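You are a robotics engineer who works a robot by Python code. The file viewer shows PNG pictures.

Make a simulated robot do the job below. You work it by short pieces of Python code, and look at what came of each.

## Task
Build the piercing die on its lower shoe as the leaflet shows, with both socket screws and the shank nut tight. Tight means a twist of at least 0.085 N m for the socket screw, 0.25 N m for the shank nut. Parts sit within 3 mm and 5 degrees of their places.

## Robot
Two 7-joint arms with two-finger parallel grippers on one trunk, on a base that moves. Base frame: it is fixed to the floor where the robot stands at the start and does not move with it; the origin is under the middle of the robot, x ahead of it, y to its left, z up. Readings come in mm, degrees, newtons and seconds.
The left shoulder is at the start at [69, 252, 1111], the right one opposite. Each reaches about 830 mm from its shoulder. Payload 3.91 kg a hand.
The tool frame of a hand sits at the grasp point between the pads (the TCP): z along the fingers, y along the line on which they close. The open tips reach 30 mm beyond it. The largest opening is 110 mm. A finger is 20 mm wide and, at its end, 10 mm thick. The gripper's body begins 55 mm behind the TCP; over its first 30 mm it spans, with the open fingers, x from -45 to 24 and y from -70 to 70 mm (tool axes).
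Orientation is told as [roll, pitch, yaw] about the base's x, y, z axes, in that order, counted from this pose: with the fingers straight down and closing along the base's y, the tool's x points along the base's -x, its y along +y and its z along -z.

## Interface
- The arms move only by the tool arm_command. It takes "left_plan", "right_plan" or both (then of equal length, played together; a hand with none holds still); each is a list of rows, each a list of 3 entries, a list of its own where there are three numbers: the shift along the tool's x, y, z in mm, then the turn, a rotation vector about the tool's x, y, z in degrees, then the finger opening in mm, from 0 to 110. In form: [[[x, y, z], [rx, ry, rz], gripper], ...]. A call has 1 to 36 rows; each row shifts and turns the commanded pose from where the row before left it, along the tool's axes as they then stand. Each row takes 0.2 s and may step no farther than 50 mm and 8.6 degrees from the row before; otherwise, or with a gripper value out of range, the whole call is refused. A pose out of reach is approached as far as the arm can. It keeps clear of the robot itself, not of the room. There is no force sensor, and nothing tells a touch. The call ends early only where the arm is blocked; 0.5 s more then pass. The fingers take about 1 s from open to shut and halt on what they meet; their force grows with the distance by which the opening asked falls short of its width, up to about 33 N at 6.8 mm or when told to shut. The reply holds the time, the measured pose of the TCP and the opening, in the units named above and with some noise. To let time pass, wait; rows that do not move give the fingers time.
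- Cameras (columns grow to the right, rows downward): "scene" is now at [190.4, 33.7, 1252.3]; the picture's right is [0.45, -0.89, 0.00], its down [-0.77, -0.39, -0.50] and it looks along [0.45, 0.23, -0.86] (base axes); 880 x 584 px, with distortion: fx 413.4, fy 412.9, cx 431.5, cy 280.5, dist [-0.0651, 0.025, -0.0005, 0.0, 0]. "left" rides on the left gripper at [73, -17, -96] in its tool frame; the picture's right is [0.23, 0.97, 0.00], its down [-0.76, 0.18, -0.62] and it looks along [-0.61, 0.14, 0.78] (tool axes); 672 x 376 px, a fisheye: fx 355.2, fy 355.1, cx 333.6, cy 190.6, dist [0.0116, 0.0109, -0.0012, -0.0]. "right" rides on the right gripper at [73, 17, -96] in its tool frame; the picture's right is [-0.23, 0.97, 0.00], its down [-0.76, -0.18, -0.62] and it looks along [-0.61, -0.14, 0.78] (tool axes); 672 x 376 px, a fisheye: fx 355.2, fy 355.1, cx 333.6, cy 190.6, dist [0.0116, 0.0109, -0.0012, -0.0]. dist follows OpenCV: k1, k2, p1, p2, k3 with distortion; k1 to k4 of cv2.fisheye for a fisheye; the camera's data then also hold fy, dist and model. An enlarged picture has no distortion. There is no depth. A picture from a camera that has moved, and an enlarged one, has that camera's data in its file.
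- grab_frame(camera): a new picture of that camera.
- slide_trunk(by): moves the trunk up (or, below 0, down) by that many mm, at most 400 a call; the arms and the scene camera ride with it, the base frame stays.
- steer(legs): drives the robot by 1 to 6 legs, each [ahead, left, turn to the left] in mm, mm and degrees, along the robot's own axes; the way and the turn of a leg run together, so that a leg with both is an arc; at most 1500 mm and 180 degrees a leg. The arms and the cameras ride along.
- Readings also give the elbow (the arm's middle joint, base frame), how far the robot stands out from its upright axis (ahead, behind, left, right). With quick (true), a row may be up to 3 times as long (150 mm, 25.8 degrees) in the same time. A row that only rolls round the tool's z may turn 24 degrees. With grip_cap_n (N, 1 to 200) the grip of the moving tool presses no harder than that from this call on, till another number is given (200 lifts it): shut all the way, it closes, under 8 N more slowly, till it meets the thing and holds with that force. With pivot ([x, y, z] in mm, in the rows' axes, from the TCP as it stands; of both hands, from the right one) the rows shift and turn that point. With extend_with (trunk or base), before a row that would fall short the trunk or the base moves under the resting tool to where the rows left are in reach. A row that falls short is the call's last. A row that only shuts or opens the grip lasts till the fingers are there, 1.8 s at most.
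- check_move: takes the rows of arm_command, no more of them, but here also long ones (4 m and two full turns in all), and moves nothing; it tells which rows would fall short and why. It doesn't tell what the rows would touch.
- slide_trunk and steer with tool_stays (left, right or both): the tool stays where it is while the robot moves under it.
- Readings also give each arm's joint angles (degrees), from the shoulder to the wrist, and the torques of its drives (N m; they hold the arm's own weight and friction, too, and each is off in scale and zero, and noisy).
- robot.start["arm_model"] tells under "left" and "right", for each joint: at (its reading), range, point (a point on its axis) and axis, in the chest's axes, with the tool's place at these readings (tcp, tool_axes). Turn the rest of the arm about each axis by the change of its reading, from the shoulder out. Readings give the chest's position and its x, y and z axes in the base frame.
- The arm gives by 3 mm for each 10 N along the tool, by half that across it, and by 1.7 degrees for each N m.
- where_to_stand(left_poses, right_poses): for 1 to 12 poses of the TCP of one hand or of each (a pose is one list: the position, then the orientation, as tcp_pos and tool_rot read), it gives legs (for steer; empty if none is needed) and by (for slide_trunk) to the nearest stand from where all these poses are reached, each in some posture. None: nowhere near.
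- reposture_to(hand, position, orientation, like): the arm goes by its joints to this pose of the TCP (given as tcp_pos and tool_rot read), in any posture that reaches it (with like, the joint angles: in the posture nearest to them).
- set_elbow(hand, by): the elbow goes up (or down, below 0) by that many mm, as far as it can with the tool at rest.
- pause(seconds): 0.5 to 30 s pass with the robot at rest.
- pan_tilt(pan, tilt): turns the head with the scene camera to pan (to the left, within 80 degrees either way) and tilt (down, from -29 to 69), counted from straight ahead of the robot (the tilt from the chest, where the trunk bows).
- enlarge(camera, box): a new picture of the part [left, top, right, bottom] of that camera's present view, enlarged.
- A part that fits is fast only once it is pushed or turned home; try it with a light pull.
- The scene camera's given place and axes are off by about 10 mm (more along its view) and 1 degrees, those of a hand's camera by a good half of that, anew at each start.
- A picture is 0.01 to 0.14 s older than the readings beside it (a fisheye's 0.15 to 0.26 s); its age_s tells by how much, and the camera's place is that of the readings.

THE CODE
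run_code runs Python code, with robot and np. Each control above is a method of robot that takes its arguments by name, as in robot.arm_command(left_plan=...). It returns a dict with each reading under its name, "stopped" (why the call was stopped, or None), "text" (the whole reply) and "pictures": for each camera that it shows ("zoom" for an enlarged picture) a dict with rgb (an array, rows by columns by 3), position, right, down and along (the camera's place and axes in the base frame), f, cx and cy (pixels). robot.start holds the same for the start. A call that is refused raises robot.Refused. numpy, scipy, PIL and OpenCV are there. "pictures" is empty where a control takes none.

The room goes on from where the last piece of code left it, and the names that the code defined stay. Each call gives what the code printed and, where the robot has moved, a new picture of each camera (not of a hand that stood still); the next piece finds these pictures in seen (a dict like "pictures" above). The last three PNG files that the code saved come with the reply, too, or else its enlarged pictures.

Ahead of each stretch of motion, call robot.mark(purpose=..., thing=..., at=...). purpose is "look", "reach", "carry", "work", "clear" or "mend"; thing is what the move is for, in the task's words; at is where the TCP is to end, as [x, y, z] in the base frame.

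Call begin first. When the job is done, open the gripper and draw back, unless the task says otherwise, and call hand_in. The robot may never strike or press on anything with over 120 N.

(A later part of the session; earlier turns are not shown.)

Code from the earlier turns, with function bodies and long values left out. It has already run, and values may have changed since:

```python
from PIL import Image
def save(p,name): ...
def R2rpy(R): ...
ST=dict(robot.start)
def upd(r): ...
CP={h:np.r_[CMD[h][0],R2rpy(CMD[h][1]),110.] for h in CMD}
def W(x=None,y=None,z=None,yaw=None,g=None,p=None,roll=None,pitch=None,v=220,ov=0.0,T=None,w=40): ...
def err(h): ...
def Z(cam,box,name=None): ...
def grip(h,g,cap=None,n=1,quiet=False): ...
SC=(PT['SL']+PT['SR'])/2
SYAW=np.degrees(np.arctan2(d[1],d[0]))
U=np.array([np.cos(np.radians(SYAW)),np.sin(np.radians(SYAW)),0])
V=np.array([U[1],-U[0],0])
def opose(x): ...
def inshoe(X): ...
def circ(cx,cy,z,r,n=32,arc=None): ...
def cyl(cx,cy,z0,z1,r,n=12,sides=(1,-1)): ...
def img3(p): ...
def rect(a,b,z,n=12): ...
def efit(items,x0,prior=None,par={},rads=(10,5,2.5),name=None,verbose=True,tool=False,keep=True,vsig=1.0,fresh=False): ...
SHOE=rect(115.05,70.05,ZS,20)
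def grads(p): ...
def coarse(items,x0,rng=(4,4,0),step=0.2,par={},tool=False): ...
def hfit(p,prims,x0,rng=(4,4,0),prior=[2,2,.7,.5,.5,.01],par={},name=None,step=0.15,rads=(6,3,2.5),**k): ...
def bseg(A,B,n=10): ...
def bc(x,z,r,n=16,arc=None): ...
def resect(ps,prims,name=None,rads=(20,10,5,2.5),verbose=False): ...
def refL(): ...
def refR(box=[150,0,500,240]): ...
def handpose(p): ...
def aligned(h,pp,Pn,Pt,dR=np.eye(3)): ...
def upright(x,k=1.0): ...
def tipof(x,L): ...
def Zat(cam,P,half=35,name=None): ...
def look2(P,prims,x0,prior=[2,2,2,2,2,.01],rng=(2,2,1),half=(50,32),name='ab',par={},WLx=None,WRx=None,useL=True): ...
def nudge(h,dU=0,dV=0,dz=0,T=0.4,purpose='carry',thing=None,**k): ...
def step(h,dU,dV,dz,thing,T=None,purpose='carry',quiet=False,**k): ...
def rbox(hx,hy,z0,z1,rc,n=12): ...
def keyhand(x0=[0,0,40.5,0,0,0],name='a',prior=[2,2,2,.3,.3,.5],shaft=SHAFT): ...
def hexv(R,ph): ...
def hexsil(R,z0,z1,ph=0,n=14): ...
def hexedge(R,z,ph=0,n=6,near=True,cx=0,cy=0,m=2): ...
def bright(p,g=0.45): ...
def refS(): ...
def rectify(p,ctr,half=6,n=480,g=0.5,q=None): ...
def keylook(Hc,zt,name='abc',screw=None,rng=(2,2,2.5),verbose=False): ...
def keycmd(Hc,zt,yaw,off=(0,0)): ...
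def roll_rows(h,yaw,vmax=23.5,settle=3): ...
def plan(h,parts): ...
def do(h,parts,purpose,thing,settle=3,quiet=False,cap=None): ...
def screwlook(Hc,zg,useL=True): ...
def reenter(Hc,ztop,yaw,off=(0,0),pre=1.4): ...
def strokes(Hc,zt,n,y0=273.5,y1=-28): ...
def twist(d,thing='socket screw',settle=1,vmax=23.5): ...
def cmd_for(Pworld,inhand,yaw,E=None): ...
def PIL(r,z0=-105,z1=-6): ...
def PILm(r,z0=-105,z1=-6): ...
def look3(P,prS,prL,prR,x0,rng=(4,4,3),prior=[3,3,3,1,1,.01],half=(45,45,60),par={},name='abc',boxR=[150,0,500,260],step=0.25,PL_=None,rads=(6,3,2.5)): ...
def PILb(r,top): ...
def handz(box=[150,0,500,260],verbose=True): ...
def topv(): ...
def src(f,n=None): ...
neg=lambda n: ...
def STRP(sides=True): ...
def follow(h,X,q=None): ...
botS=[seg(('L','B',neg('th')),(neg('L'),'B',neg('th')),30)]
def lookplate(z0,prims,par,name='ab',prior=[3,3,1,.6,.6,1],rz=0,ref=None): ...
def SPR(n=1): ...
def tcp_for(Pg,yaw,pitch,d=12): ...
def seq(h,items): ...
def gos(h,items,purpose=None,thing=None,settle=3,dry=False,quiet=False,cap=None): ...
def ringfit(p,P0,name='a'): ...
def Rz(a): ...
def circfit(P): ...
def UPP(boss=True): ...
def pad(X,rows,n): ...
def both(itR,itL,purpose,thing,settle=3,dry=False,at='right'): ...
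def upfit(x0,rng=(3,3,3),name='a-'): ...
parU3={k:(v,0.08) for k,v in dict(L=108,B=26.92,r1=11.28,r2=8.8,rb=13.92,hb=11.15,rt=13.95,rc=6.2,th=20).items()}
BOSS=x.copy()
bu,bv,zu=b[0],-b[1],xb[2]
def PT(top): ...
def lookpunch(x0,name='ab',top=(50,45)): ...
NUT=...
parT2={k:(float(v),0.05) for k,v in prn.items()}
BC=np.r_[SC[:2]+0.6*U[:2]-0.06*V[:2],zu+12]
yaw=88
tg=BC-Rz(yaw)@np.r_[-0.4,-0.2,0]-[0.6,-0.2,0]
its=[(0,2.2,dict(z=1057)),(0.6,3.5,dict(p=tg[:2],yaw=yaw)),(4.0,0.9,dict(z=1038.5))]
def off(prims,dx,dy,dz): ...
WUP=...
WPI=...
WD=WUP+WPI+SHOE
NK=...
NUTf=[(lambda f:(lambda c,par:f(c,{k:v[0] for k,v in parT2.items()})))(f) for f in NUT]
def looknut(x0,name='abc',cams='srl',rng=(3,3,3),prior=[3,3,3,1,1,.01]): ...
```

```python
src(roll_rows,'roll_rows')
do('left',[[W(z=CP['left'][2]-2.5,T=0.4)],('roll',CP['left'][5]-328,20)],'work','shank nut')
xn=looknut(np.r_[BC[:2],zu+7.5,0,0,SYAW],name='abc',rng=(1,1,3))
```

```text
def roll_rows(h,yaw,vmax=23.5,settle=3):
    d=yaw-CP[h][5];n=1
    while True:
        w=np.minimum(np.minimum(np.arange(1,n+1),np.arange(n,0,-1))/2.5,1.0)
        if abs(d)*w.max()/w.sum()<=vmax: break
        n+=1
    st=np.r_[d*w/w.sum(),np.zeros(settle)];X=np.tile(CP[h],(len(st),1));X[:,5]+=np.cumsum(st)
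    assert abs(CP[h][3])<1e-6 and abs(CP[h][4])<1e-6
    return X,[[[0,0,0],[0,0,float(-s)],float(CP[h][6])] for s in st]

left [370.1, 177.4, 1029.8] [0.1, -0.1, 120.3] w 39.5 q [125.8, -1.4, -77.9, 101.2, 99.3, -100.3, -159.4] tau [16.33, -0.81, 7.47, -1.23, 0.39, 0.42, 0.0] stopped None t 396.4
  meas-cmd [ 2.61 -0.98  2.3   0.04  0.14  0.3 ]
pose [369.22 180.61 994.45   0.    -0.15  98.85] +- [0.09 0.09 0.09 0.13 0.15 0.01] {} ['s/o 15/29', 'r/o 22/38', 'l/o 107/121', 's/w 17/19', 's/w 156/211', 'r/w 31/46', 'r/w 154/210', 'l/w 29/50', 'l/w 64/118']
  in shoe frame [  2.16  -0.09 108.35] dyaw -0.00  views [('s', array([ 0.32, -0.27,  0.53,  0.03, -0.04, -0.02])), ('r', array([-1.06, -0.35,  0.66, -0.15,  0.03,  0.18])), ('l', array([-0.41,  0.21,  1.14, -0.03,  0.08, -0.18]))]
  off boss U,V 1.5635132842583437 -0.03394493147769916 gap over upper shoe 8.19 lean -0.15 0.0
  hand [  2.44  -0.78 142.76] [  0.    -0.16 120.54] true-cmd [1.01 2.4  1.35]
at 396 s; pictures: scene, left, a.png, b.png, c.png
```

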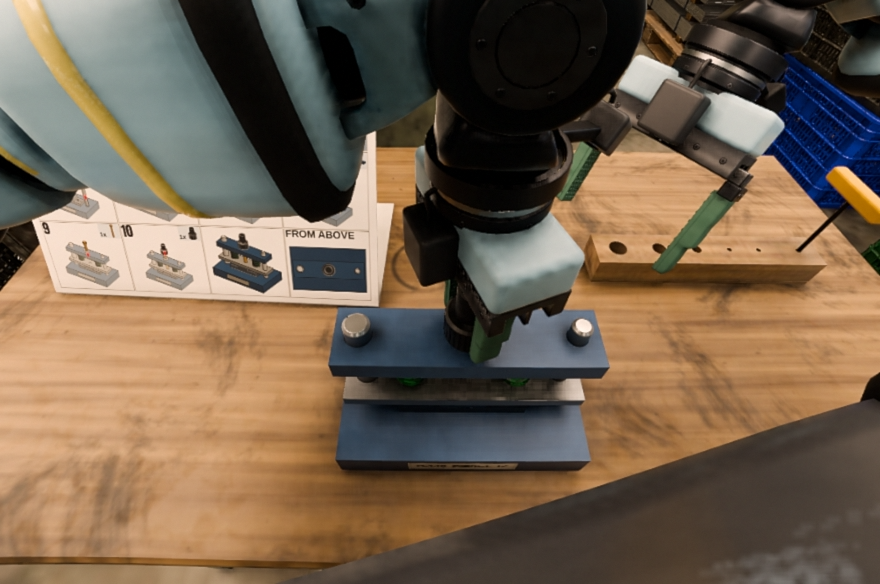

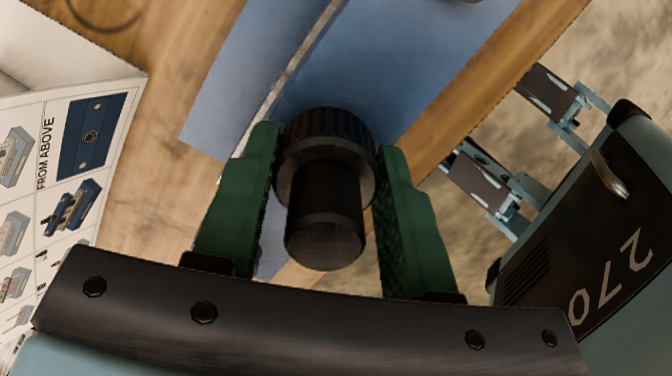

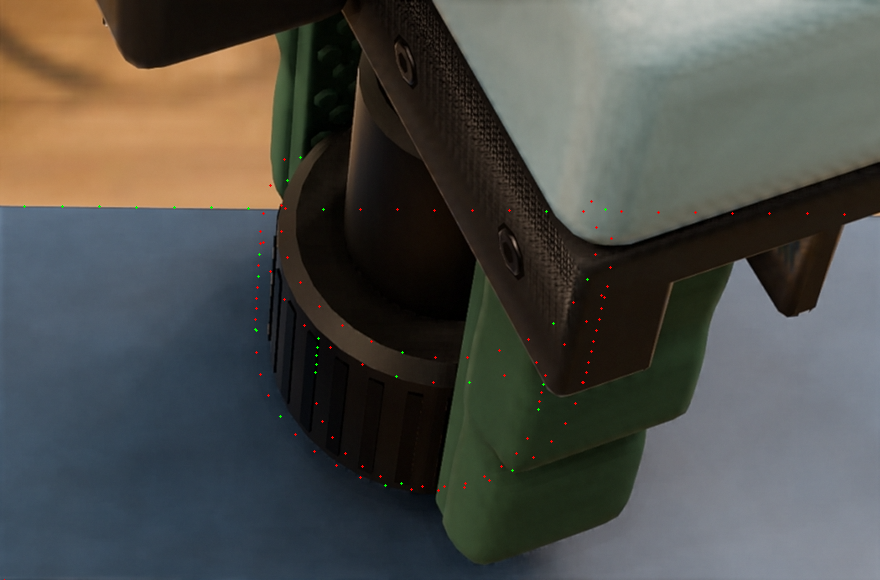

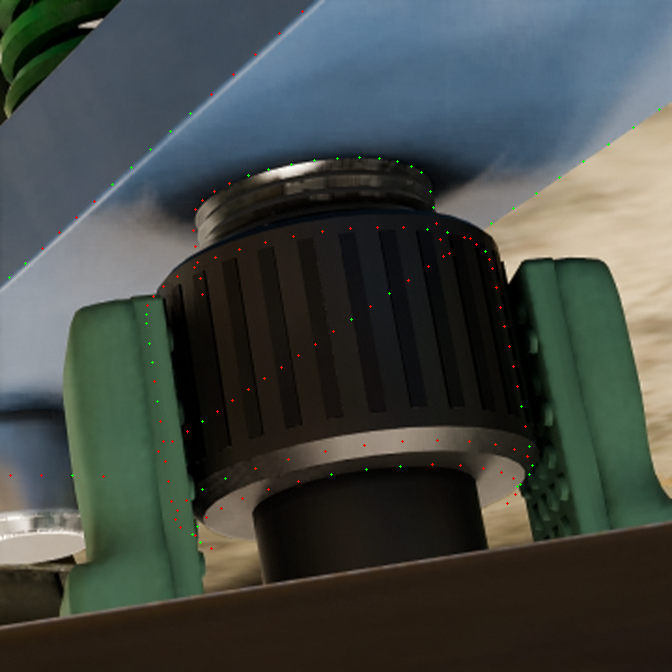

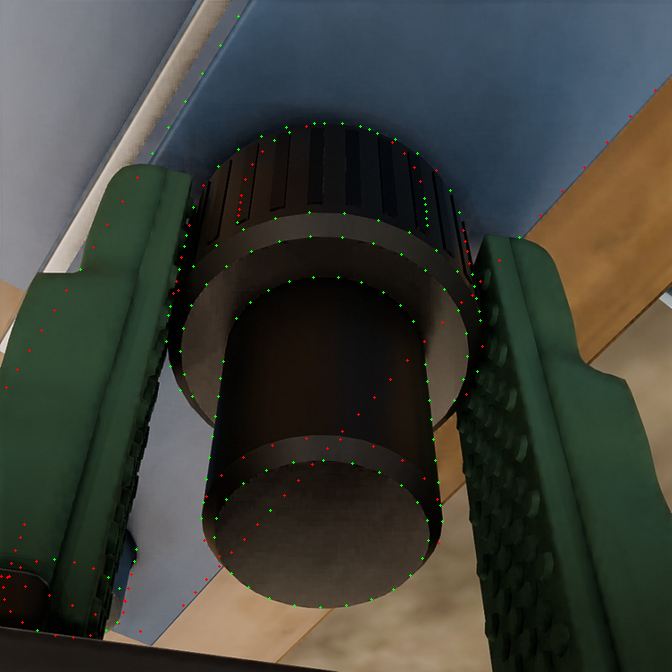

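```python
def gap(g0,name='b',rz=2.5):
    Rw=Z('right',[240,20,500,280]);resect([Rw],WD,rads=(14,8,4,2.5));q=Zat('right',BC+[0,0,3],45)
    it=[(q,'o',NK)];x=coarse(it,np.r_[BC[:2]-0.1*U[:2],zu+g0,0,0,SYAW],(0,0,rz),0.1)
    x,_=efit(it+[(q,'w',WUP),(Rw,'w',WD)],x,prior=[.1,.1,3,.1,.1,.01],name=name+'-',rads=(5,3,2.5),verbose=False);print('gap %.2f'%(x[2]-zu));return x[2]-zu
g1=gap(7.2)
def rewind(d=328):
    do('left',[[W(g=50,T=0.4)],('roll',CP['left'][5]+d,23.5)],'work','shank nut',settle=2)
rewind()
pl=Z('left',[240,70,420,290])
xl,_=hfit(pl,NUT,[0,0,-33,0,0,0],rng=(3,3,3),prior=[4,4,3,.5,.5,.01],par=parT2,name='a',step=0.3)
g1=gap(7.2)
```

```text
gap 7.09
left [368.6, 178.4, 1027.9] [0.0, 0.0, 88.2] w 50.6 q [156.6, -2.3, -105.3, 101.2, 126.2, -69.7, 155.9] tau [15.22, 5.52, 6.36, -5.18, -0.05, 0.06, 0.0] stopped None t 400.8
  meas-cmd [1.11 0.02 0.4  0.   0.   0.2 ]
pose [ -0.02  -0.66 -33.05  -0.02  -0.07   0.  ] +- [0.15 0.07 0.23 0.1  0.19 0.01] {'H': (57.94, 0.05), 'rs': (12.45, 0.04), 'hk': (28.01, 0.05), 'rk': (19.95, 0.04), 'c': (1.48, 0.04), 'c2': (2.01, 0.04), 'zb': (1.99, 0.05)} ['l/o 103/120']
gap 7.12
at 401 s; pictures: scene, left, a.png, b.png
```

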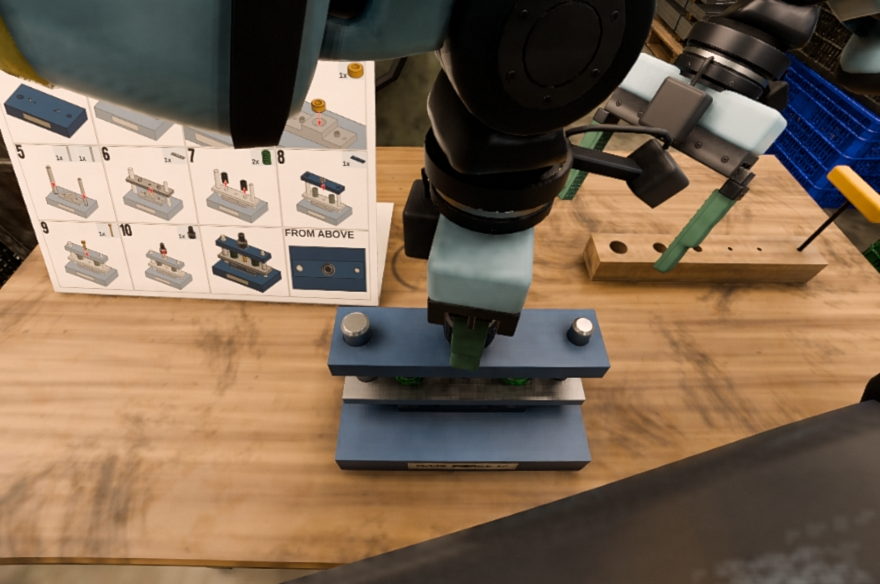

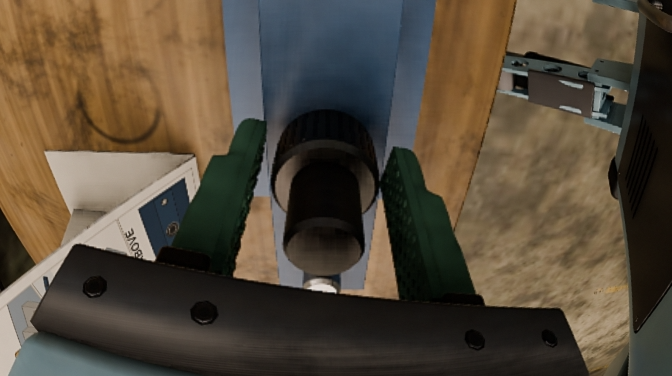

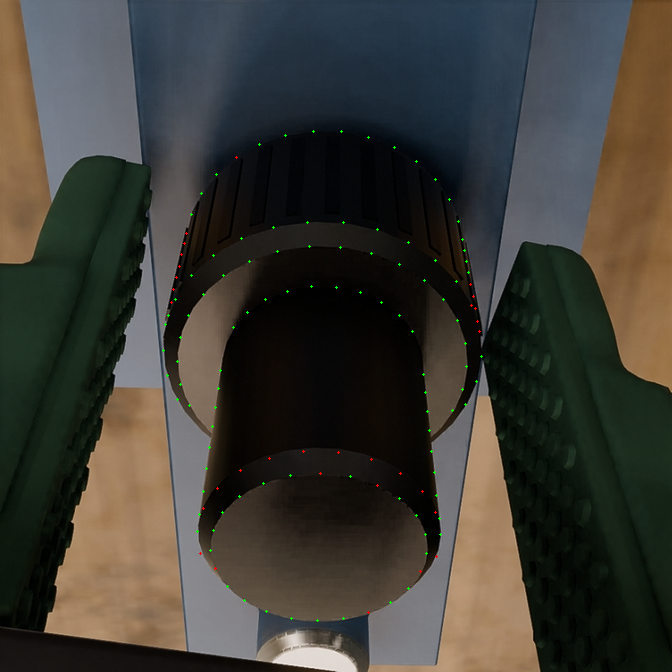

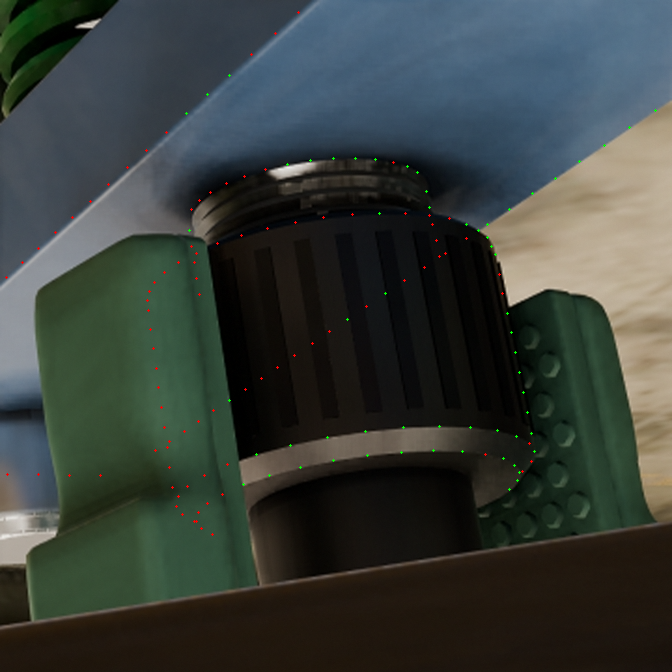

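```python
def turnL(d,vmax=22,settle=1):
    do('left',[('roll',CP['left'][5]-d,vmax)],'work','shank nut',settle=settle,quiet=True)
    print('yaw %.1f'%CP['left'][5],'tau7',ST['left_joint torques'][6],'w',ST['left_grip_width'],'err',err('left'),'q7',ST['left_joint angles'][6]);return ST['left_joint torques'][6]
robot.mark(purpose='work',thing='shank nut',at=[float(v) for v in CP['left'][:3]])
grip('left',0,cap=15,n=1)
t=turnL(164)
if abs(t)<0.12: t=turnL(164,settle=2)
g2=gap(5.3)
```

```text
left [368.6, 178.2, 1028.2] [0.0, 0.0, 88.1] w 39.3 q [156.6, -2.3, -105.3, 101.3, 126.1, -69.7, 155.8] tau [15.3, 4.79, 6.07, -5.33, 0.02, 0.0, 0.02] stopped None t 402.0
  meas-cmd [ 1.11 -0.18  0.7   0.    0.    0.1 ]
yaw -76.0 tau7 -0.02 w 39.5 err [ 0.61  1.42 -0.6  -0.22  0.05 -0.1 ] q7 1.9
yaw -240.0 tau7 -0.05 w 39.5 err [ 1.31 -1.08 -1.1   0.1  -0.17 -0.2 ] q7 -159.5
gap 5.33
at 407 s; pictures: scene, left, b.png
```

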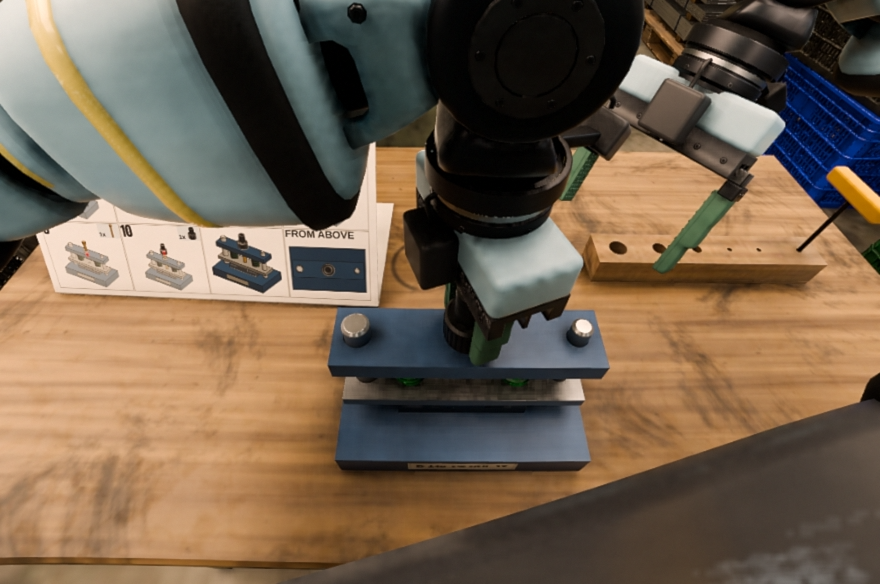

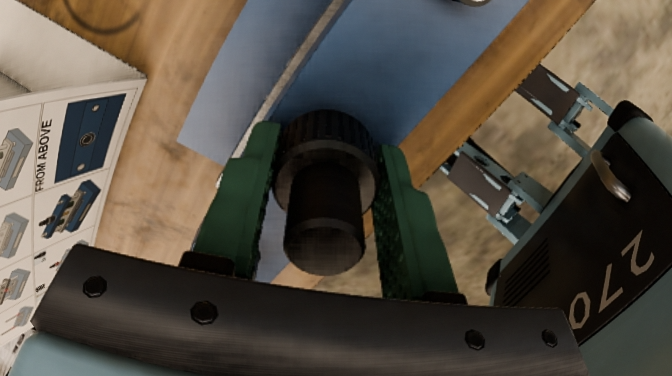

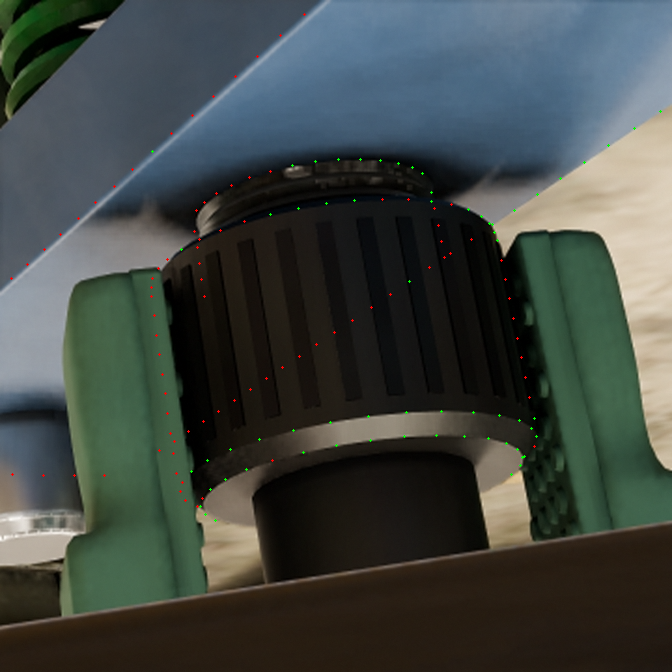

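```python
rewind()
grip('left',0,cap=15,n=1)
for d in (164,164):
    t=turnL(d,settle=2)
    if abs(t)>0.14: break
g3=gap(3.6)
```

```text
left [367.1, 177.9, 1028.5] [0.1, 0.0, 88.0] w 50.2 q [154.6, -1.7, -103.4, 101.3, 124.1, -71.7, 157.2] tau [15.14, 5.04, 6.46, -5.1, -0.07, -0.06, -0.03] stopped None t 411.3
  meas-cmd [-0.39 -0.48  1.    0.    0.1   0.  ]
left [368.6, 178.7, 1028.1] [0.0, 0.0, 88.0] w 39.5 q [154.6, -1.7, -103.4, 101.4, 124.0, -71.6, 157.3] tau [15.82, 3.98, 6.56, -4.12, 0.46, -0.18, 0.05] stopped None t 412.3
  meas-cmd [1.11 0.32 0.6  0.   0.   0.  ]
yaw -76.0 tau7 0.02 w 39.5 err [ 0.51  0.72 -0.9   0.17 -0.27  0.2 ] q7 2.6
yaw -240.0 tau7 -0.02 w 39.5 err [-0.09 -0.48 -2.3   0.05 -0.09 -0.1 ] q7 -159.4
gap 3.68
at 417 s; pictures: scene, b.png
```

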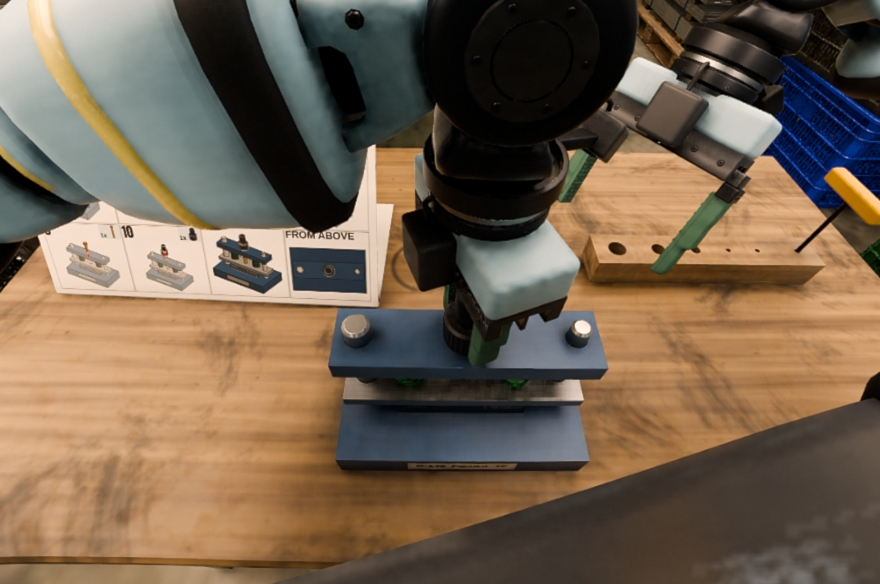

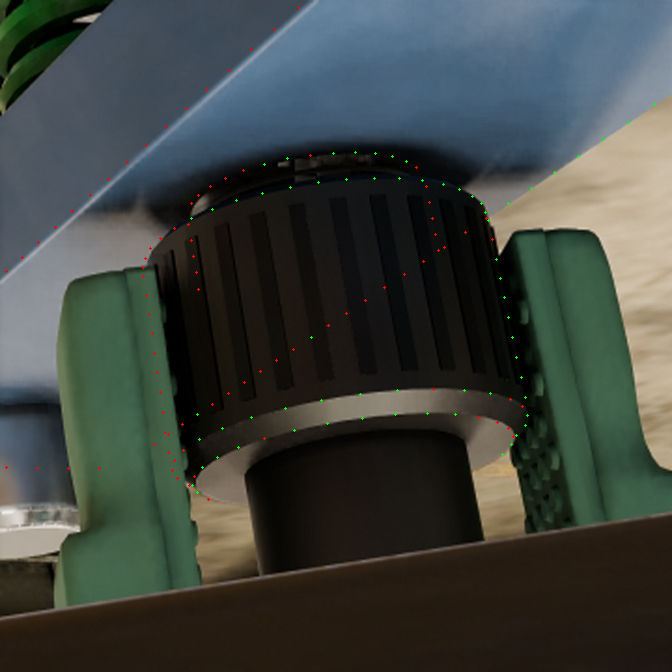

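```python
rewind()
grip('left',0,cap=15,n=1)
for d in (110,109,109):
    t=turnL(d,settle=2)
    if abs(t)>0.14: break
g4=gap(2.4)
```

```text
left [366.9, 176.7, 1028.6] [0.0, -0.1, 88.2] w 49.8 q [153.6, -1.6, -102.5, 101.4, 123.0, -72.5, 158.2] tau [15.25, 4.72, 6.51, -5.05, -0.06, -0.04, -0.02] stopped None t 421.7
  meas-cmd [-0.59 -1.68  1.1   0.1  -0.    0.2 ]
left [368.5, 178.0, 1027.8] [0.0, 0.0, 88.2] w 39.6 q [153.5, -1.6, -102.5, 101.3, 122.9, -72.5, 158.1] tau [15.84, 3.79, 6.76, -4.01, 0.4, -0.11, 0.05] stopped None t 422.9
  meas-cmd [ 1.01 -0.38  0.3   0.    0.    0.2 ]
yaw -22.0 tau7 0.0 w 39.6 err [ 0.11  0.32 -1.    0.35  0.07 -0.1 ] q7 54.7
yaw -131.0 tau7 -0.02 w 39.6 err [ 1.81  1.62 -0.9   0.3  -0.26 -0.1 ] q7 -51.5
yaw -240.0 tau7 -0.01 w 39.0 err [ 1.71 -0.68 -0.7  -0.31 -0.06  0.1 ] q7 -159.3
gap 1.96
at 429 s; pictures: scene, b.png
```

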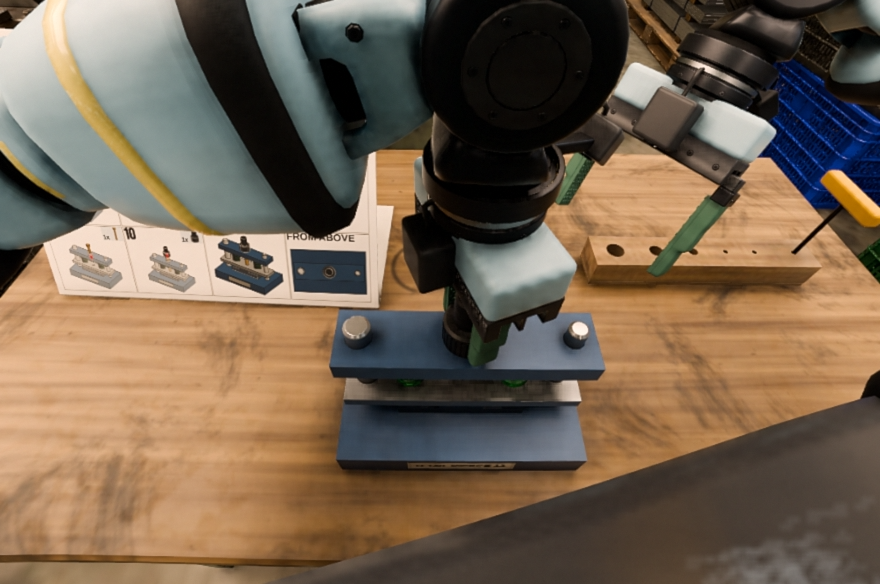

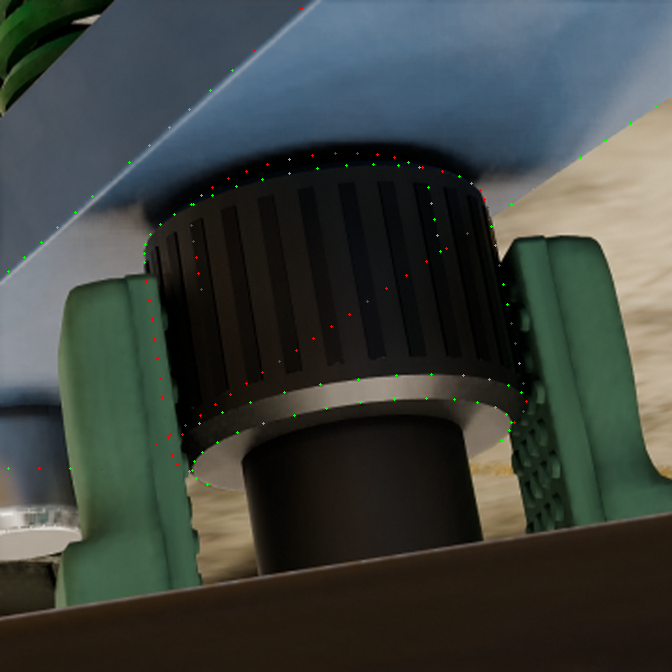

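```python
rewind()
grip('left',0,cap=22,n=1)
for d in (112,20,20,20):
    t=turnL(d,settle=2)
    if abs(t)>0.12: break
g5=gap(1.0,rz=1.2)
```

```text
left [368.1, 180.5, 1028.5] [0.3, 0.0, 88.3] w 50.2 q [154.7, -2.2, -105.2, 101.4, 125.0, -70.0, 156.5] tau [15.08, 5.19, 6.31, -5.05, -0.08, -0.04, -0.02] stopped None t 433.0
  meas-cmd [0.61 2.12 1.   0.01 0.3  0.3 ]
left [368.4, 180.4, 1028.6] [0.2, 0.0, 88.3] w 39.5 q [154.7, -2.1, -105.2, 101.3, 124.9, -70.0, 156.5] tau [16.14, 5.17, 6.61, -4.63, 0.05, -0.08, 0.1] stopped None t 434.0
  meas-cmd [0.91 2.02 1.1  0.01 0.2  0.3 ]
yaw -24.0 tau7 -0.05 w 39.6 err [ 1.11 -0.48  0.5   0.27 -0.12  0.1 ] q7 52.0
yaw -44.0 tau7 0.06 w 39.6 err [ 1.01 -0.58  0.4  -0.14 -0.14  0.2 ] q7 33.2
yaw -64.0 tau7 -0.39 w 39.8 err [ 1.11 -0.38  0.5  -0.18 -0.09  0.9 ] q7 14.3
gap 0.97
at 437 s; pictures: scene, left, b.png
```

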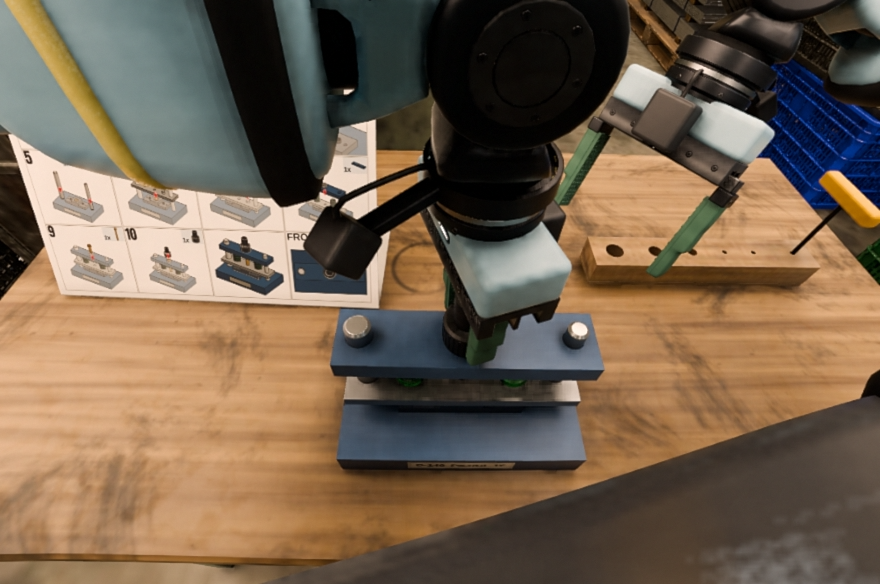

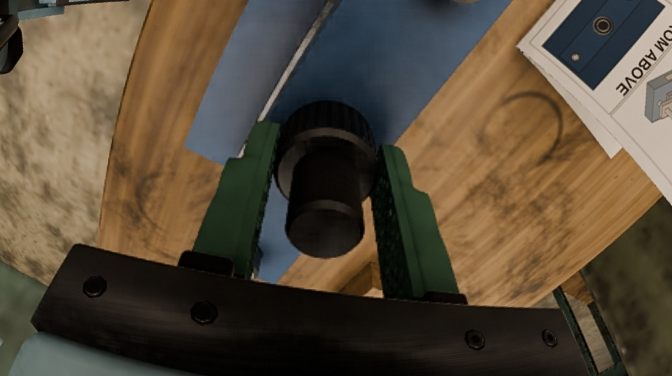

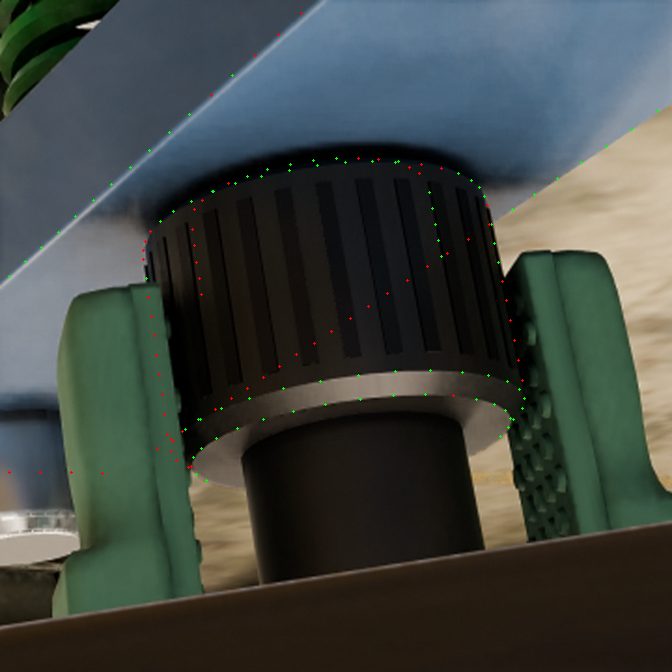

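```python
for i in range(2):
    r=robot.pause(seconds=0.5);upd(r);print(ST['left_joint torques'][6],err('left'))
pl=Z('left',[240,70,420,290]);save(bright(pl,0.6),'a.png')
```

```text
-0.29 [ 1.11 -0.38  0.5  -0.09 -0.04  0.6 ]
-0.24 [ 1.11 -0.38  0.5  -0.09 -0.04  0.6 ]
at 438 s; pictures: scene, a.png
```

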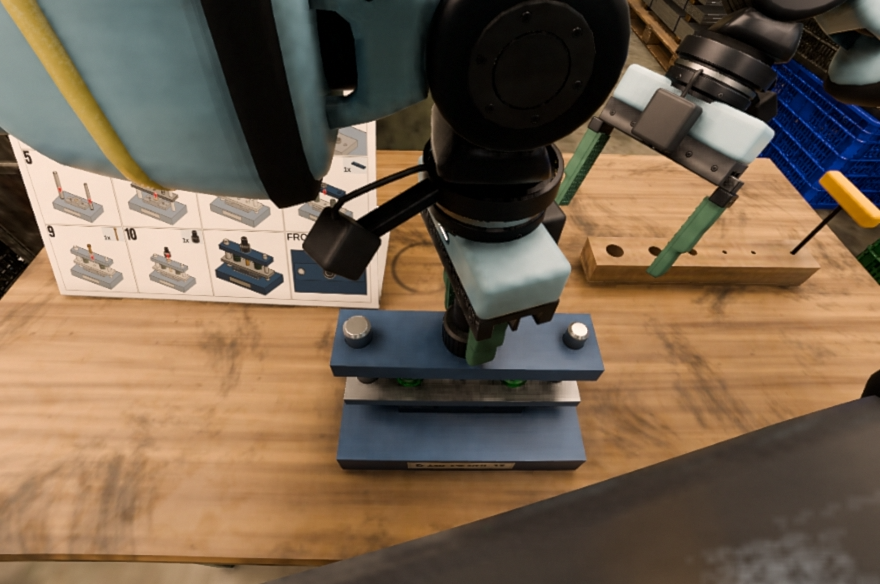

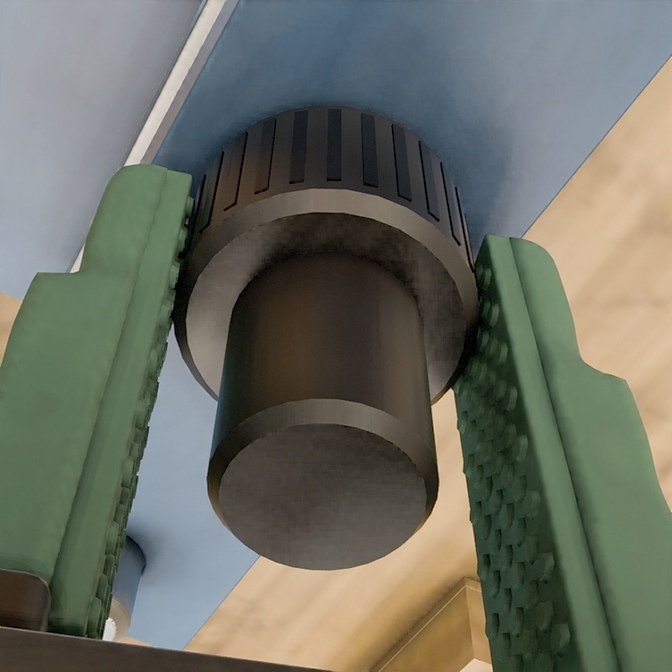

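```python
robot.mark(purpose='work',thing='shank nut',at=[float(v) for v in CP['left'][:3]])
grip('left',0,cap=200,n=1,quiet=True)
t=turnL(6,settle=1)
r=robot.pause(seconds=0.6);upd(r);print(ST['left_joint torques'][6],err('left'))
pl2=Z('left',[240,70,420,290]);save(bright(pl2,0.6),'a.png')
```

```text
yaw -70.0 tau7 -0.69 w 39.5 err [ 0.31  1.12  0.   -0.09 -0.04  1.7 ] q7 9.3
-0.6 [ 0.31  1.12  0.   -0.09 -0.04  1.3 ]
at 440 s; pictures: scene, left, a.png
```

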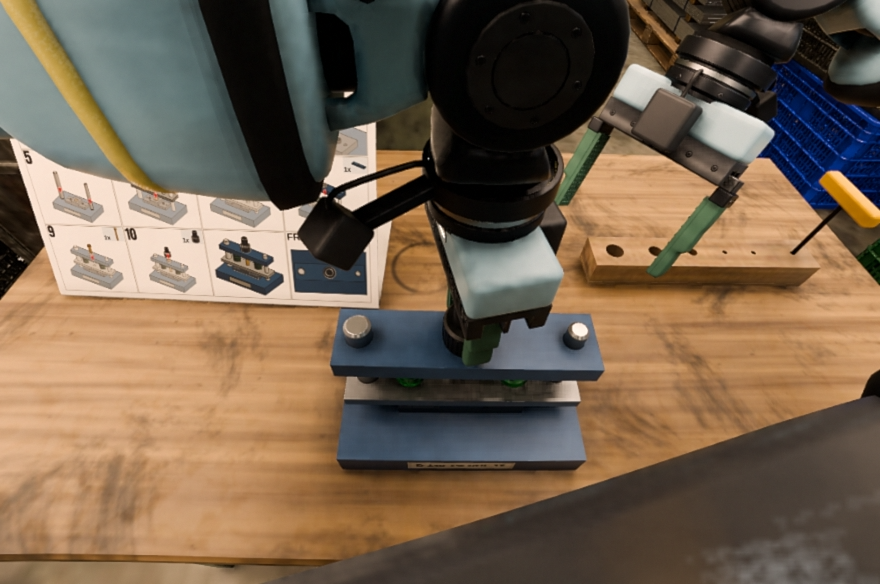

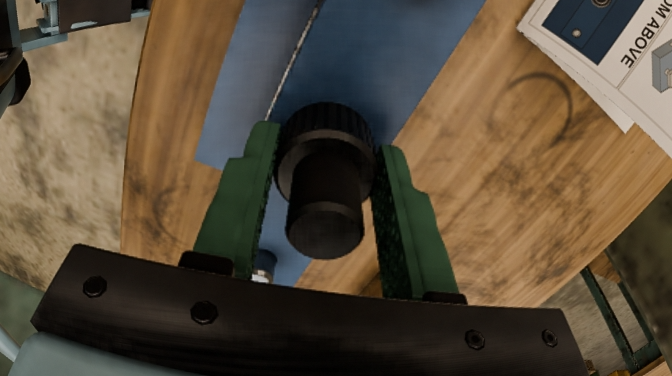

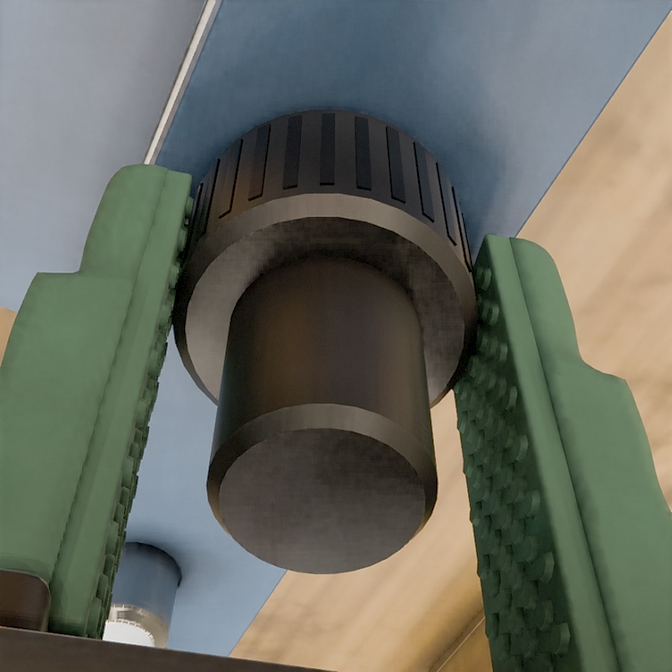

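```python
gos('left',[(0,0.6,dict(g=70)),(0.6,1.3,dict(z=1092)),(1.5,2.0,dict(p=[335,430],g=90))],'clear','shank nut')
Z('scene',[300,250,640,490],'a.png')
q=Z('right',[240,20,500,290]);Image.fromarray(bright(q,0.7)).rotate(180).save('b.png')
Z('scene',[560,140,880,320],'c.png')
```

```text
left [334.5, 430.0, 1092.9] [-0.2, -0.1, -69.9] w 89.7 q [135.7, 39.8, -80.9, 113.2, 110.9, -102.8, -17.0] tau [16.9, -1.2, 6.98, -3.26, 0.01, -0.03, 0.06] stopped None t 444.8
  meas-cmd [-0.5   0.    0.9  -0.16  0.15  0.1 ]
at 445 s; pictures: scene, left, a.png, b.png, c.png
```

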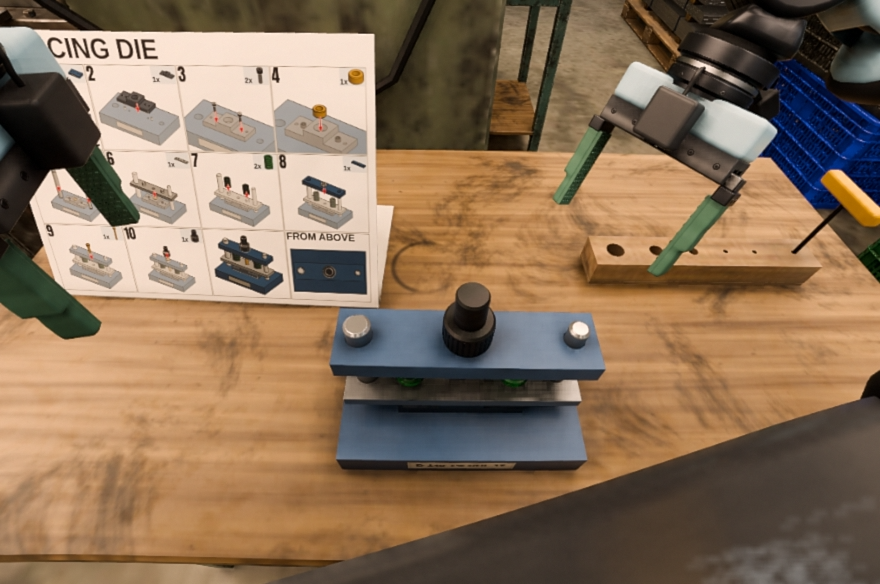

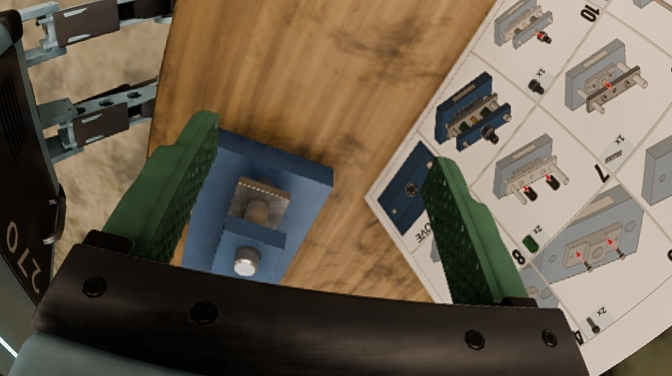

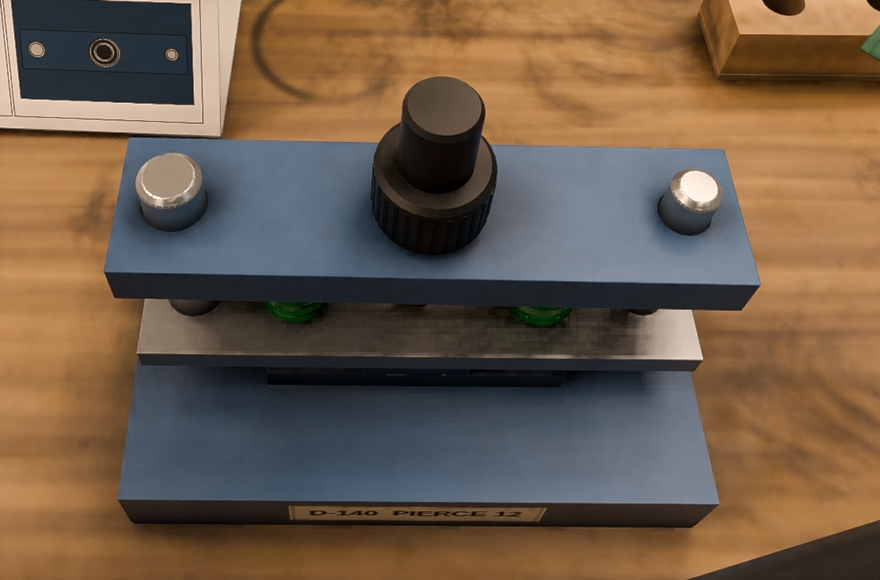

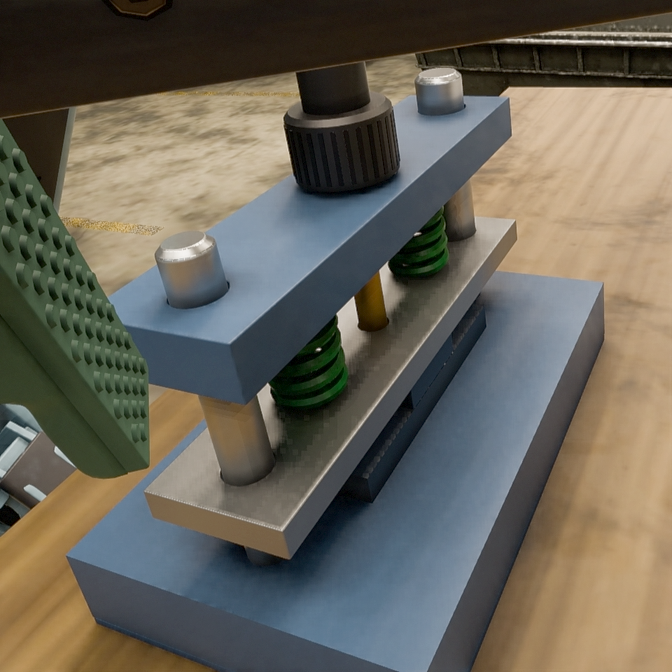

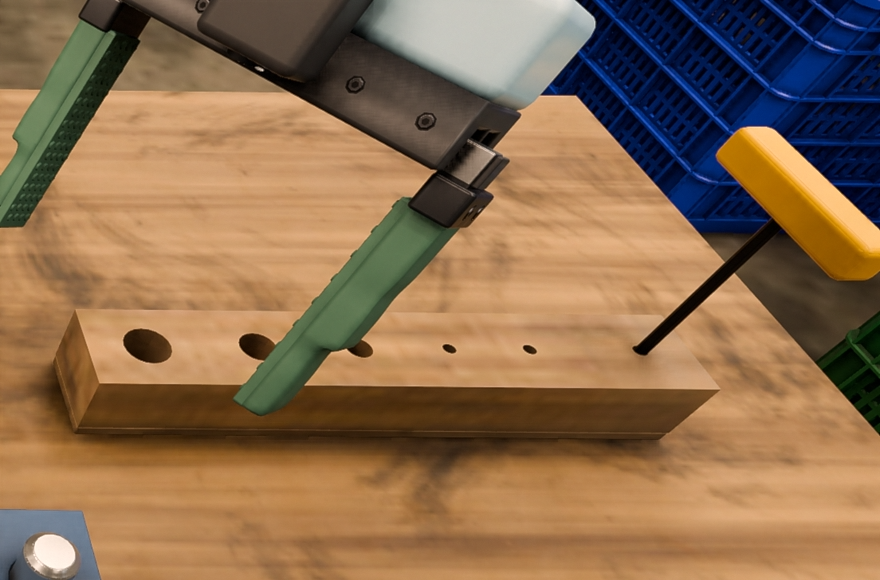

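```python
gos('right',[(0,1.2,dict(p=[535,10,1095]))],'clear','piercing die')
Sw=Z('scene',[315,280,620,480]);resect([Sw],WD,rads=(6,3,2.5))
qa=Zat('scene',np.r_[SC[:2],zu]+65*U,55);qb=Zat('scene',np.r_[SC[:2],zu]-65*U,55)
print('upper');x,_=efit([(qa,'o',UPP(False)+botS),(qb,'o',UPP(False)+botS),(Sw,'w',SHOE)],BOSS,prior=[2,2,2,1,1,1],par=parU3,rads=(8,5,3))
q=Zat('scene',BC+[0,0,15],45)
print('nut');x,_=efit([(q,'o',NUTf),(q,'w',WUP),(Sw,'w',WD)],np.r_[BC[:2],zu+1,0,0,SYAW],prior=[.5,.5,2,1,1,.01],rads=(8,5,3),name='a-');print('gap',x[2]-zu)
q=Z('right',[230,0,500,270]);Image.fromarray(bright(q,0.7)).rotate(180).save('b.png')
Z('scene',[195,215,385,310],'c.png')
```

```text
right [535.9, 8.0, 1090.7] [0.0, -25.9, 134.7] w 100.1 q [135.3, 66.2, -83.7, 102.9, 126.6, -99.4, -65.7] tau [12.36, -3.82, 8.19, -0.44, 0.41, 0.12, 0.12] stopped None t 446.7
  meas-cmd [ 0.9  -2.   -4.3  -0.07 -0.07 -0.3 ]
upper
pose [369.21 178.86 986.33  -0.35   0.1   98.08] +- [0.22 0.26 0.41 0.21 0.25 0.15] {'L': (108.03, 0.07), 'B': (26.85, 0.05), 'r1': (11.29, 0.07), 'r2': (8.82, 0.07), 'rb': (13.92, 0.08), 'hb': (11.15, 0.08), 'rt': (13.95, 0.08), 'rc': (6.2, 0.08), 'th': (19.98, 0.08)} ['s/o 52/71', 's/o 56/70', 's/w 39/51']
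  in shoe frame [  0.43  -0.38 100.23] dyaw -0.77  views [('s', array([-0.04,  0.01,  0.04, -0.01, -0.01, -0.01]))]
nut
pose [369.35 178.97 987.77  -0.11   0.02  98.85] +- [0.23 0.11 0.41 0.17 0.11 0.01] {} ['s/o 102/129', 's/w 2/18', 's/w 111/205']
  in shoe frame [  0.52  -0.22 101.67] dyaw 0.00  views [('s', array([-0.09, -0.18,  0.53, -0.02, -0.05, -0.14]))]
gap 1.5085035575425536
at 447 s; pictures: scene, right, a.png, b.png, c.png
```

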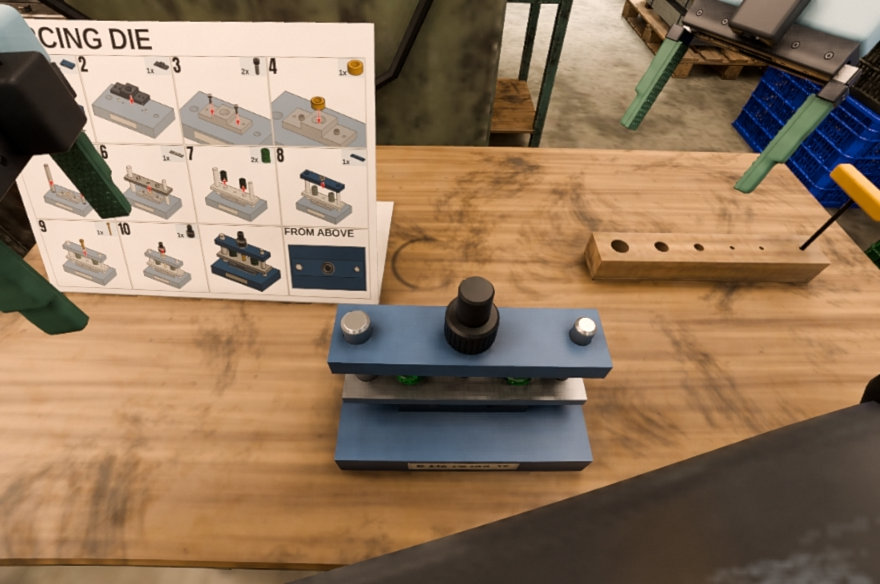

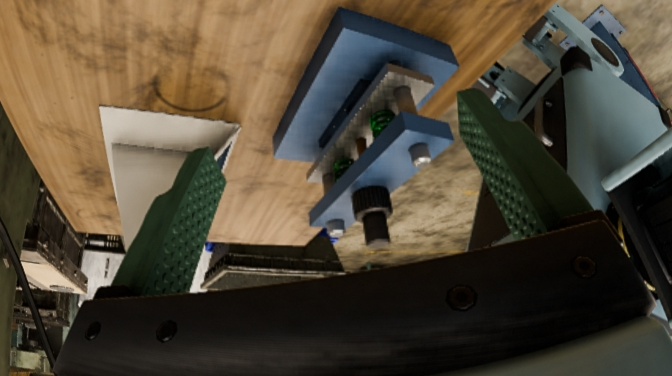

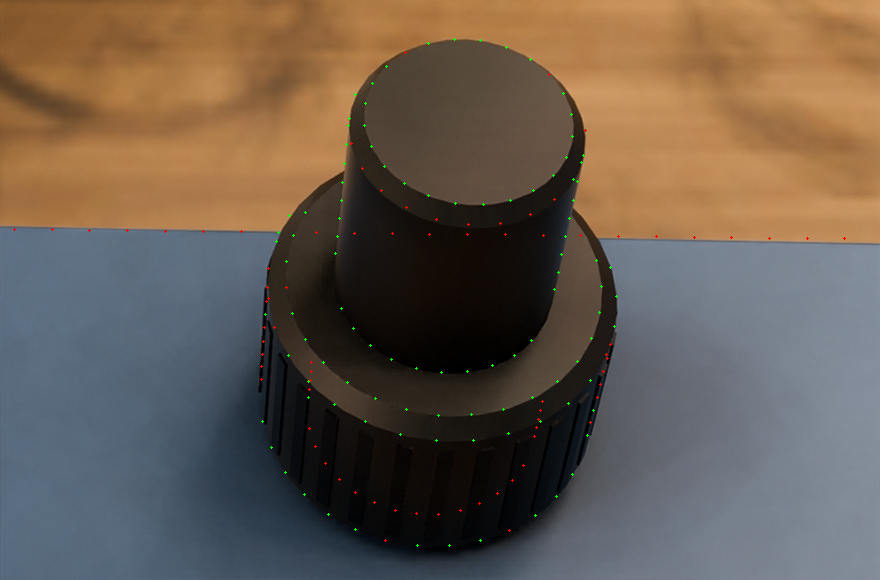

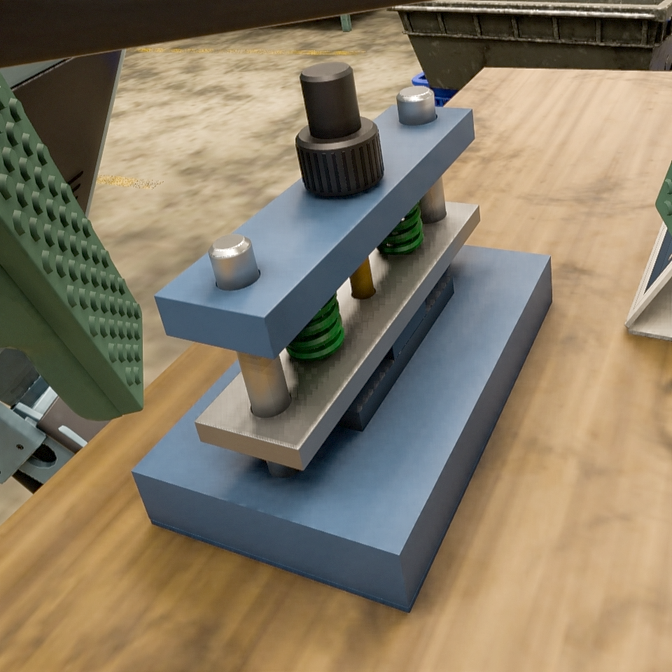

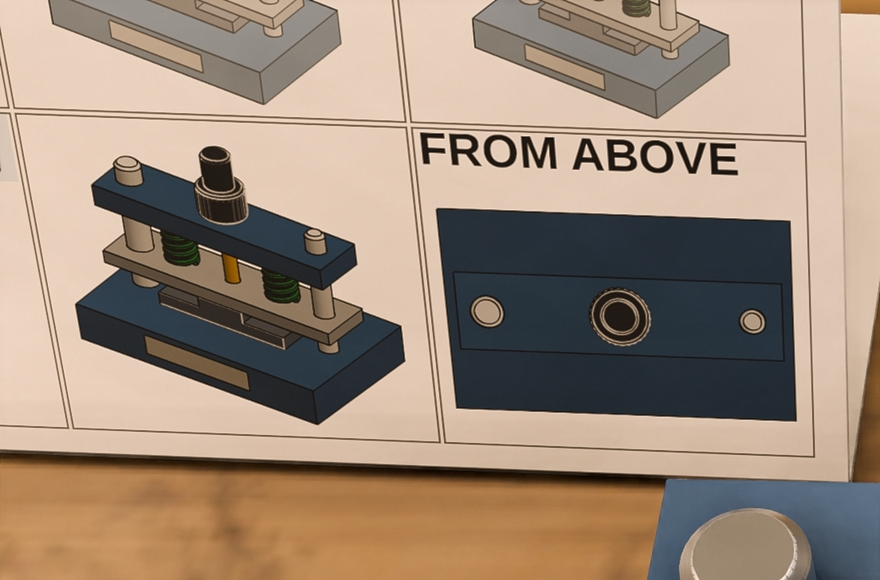

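Request:
hand_in()

```text
Handed in.
```

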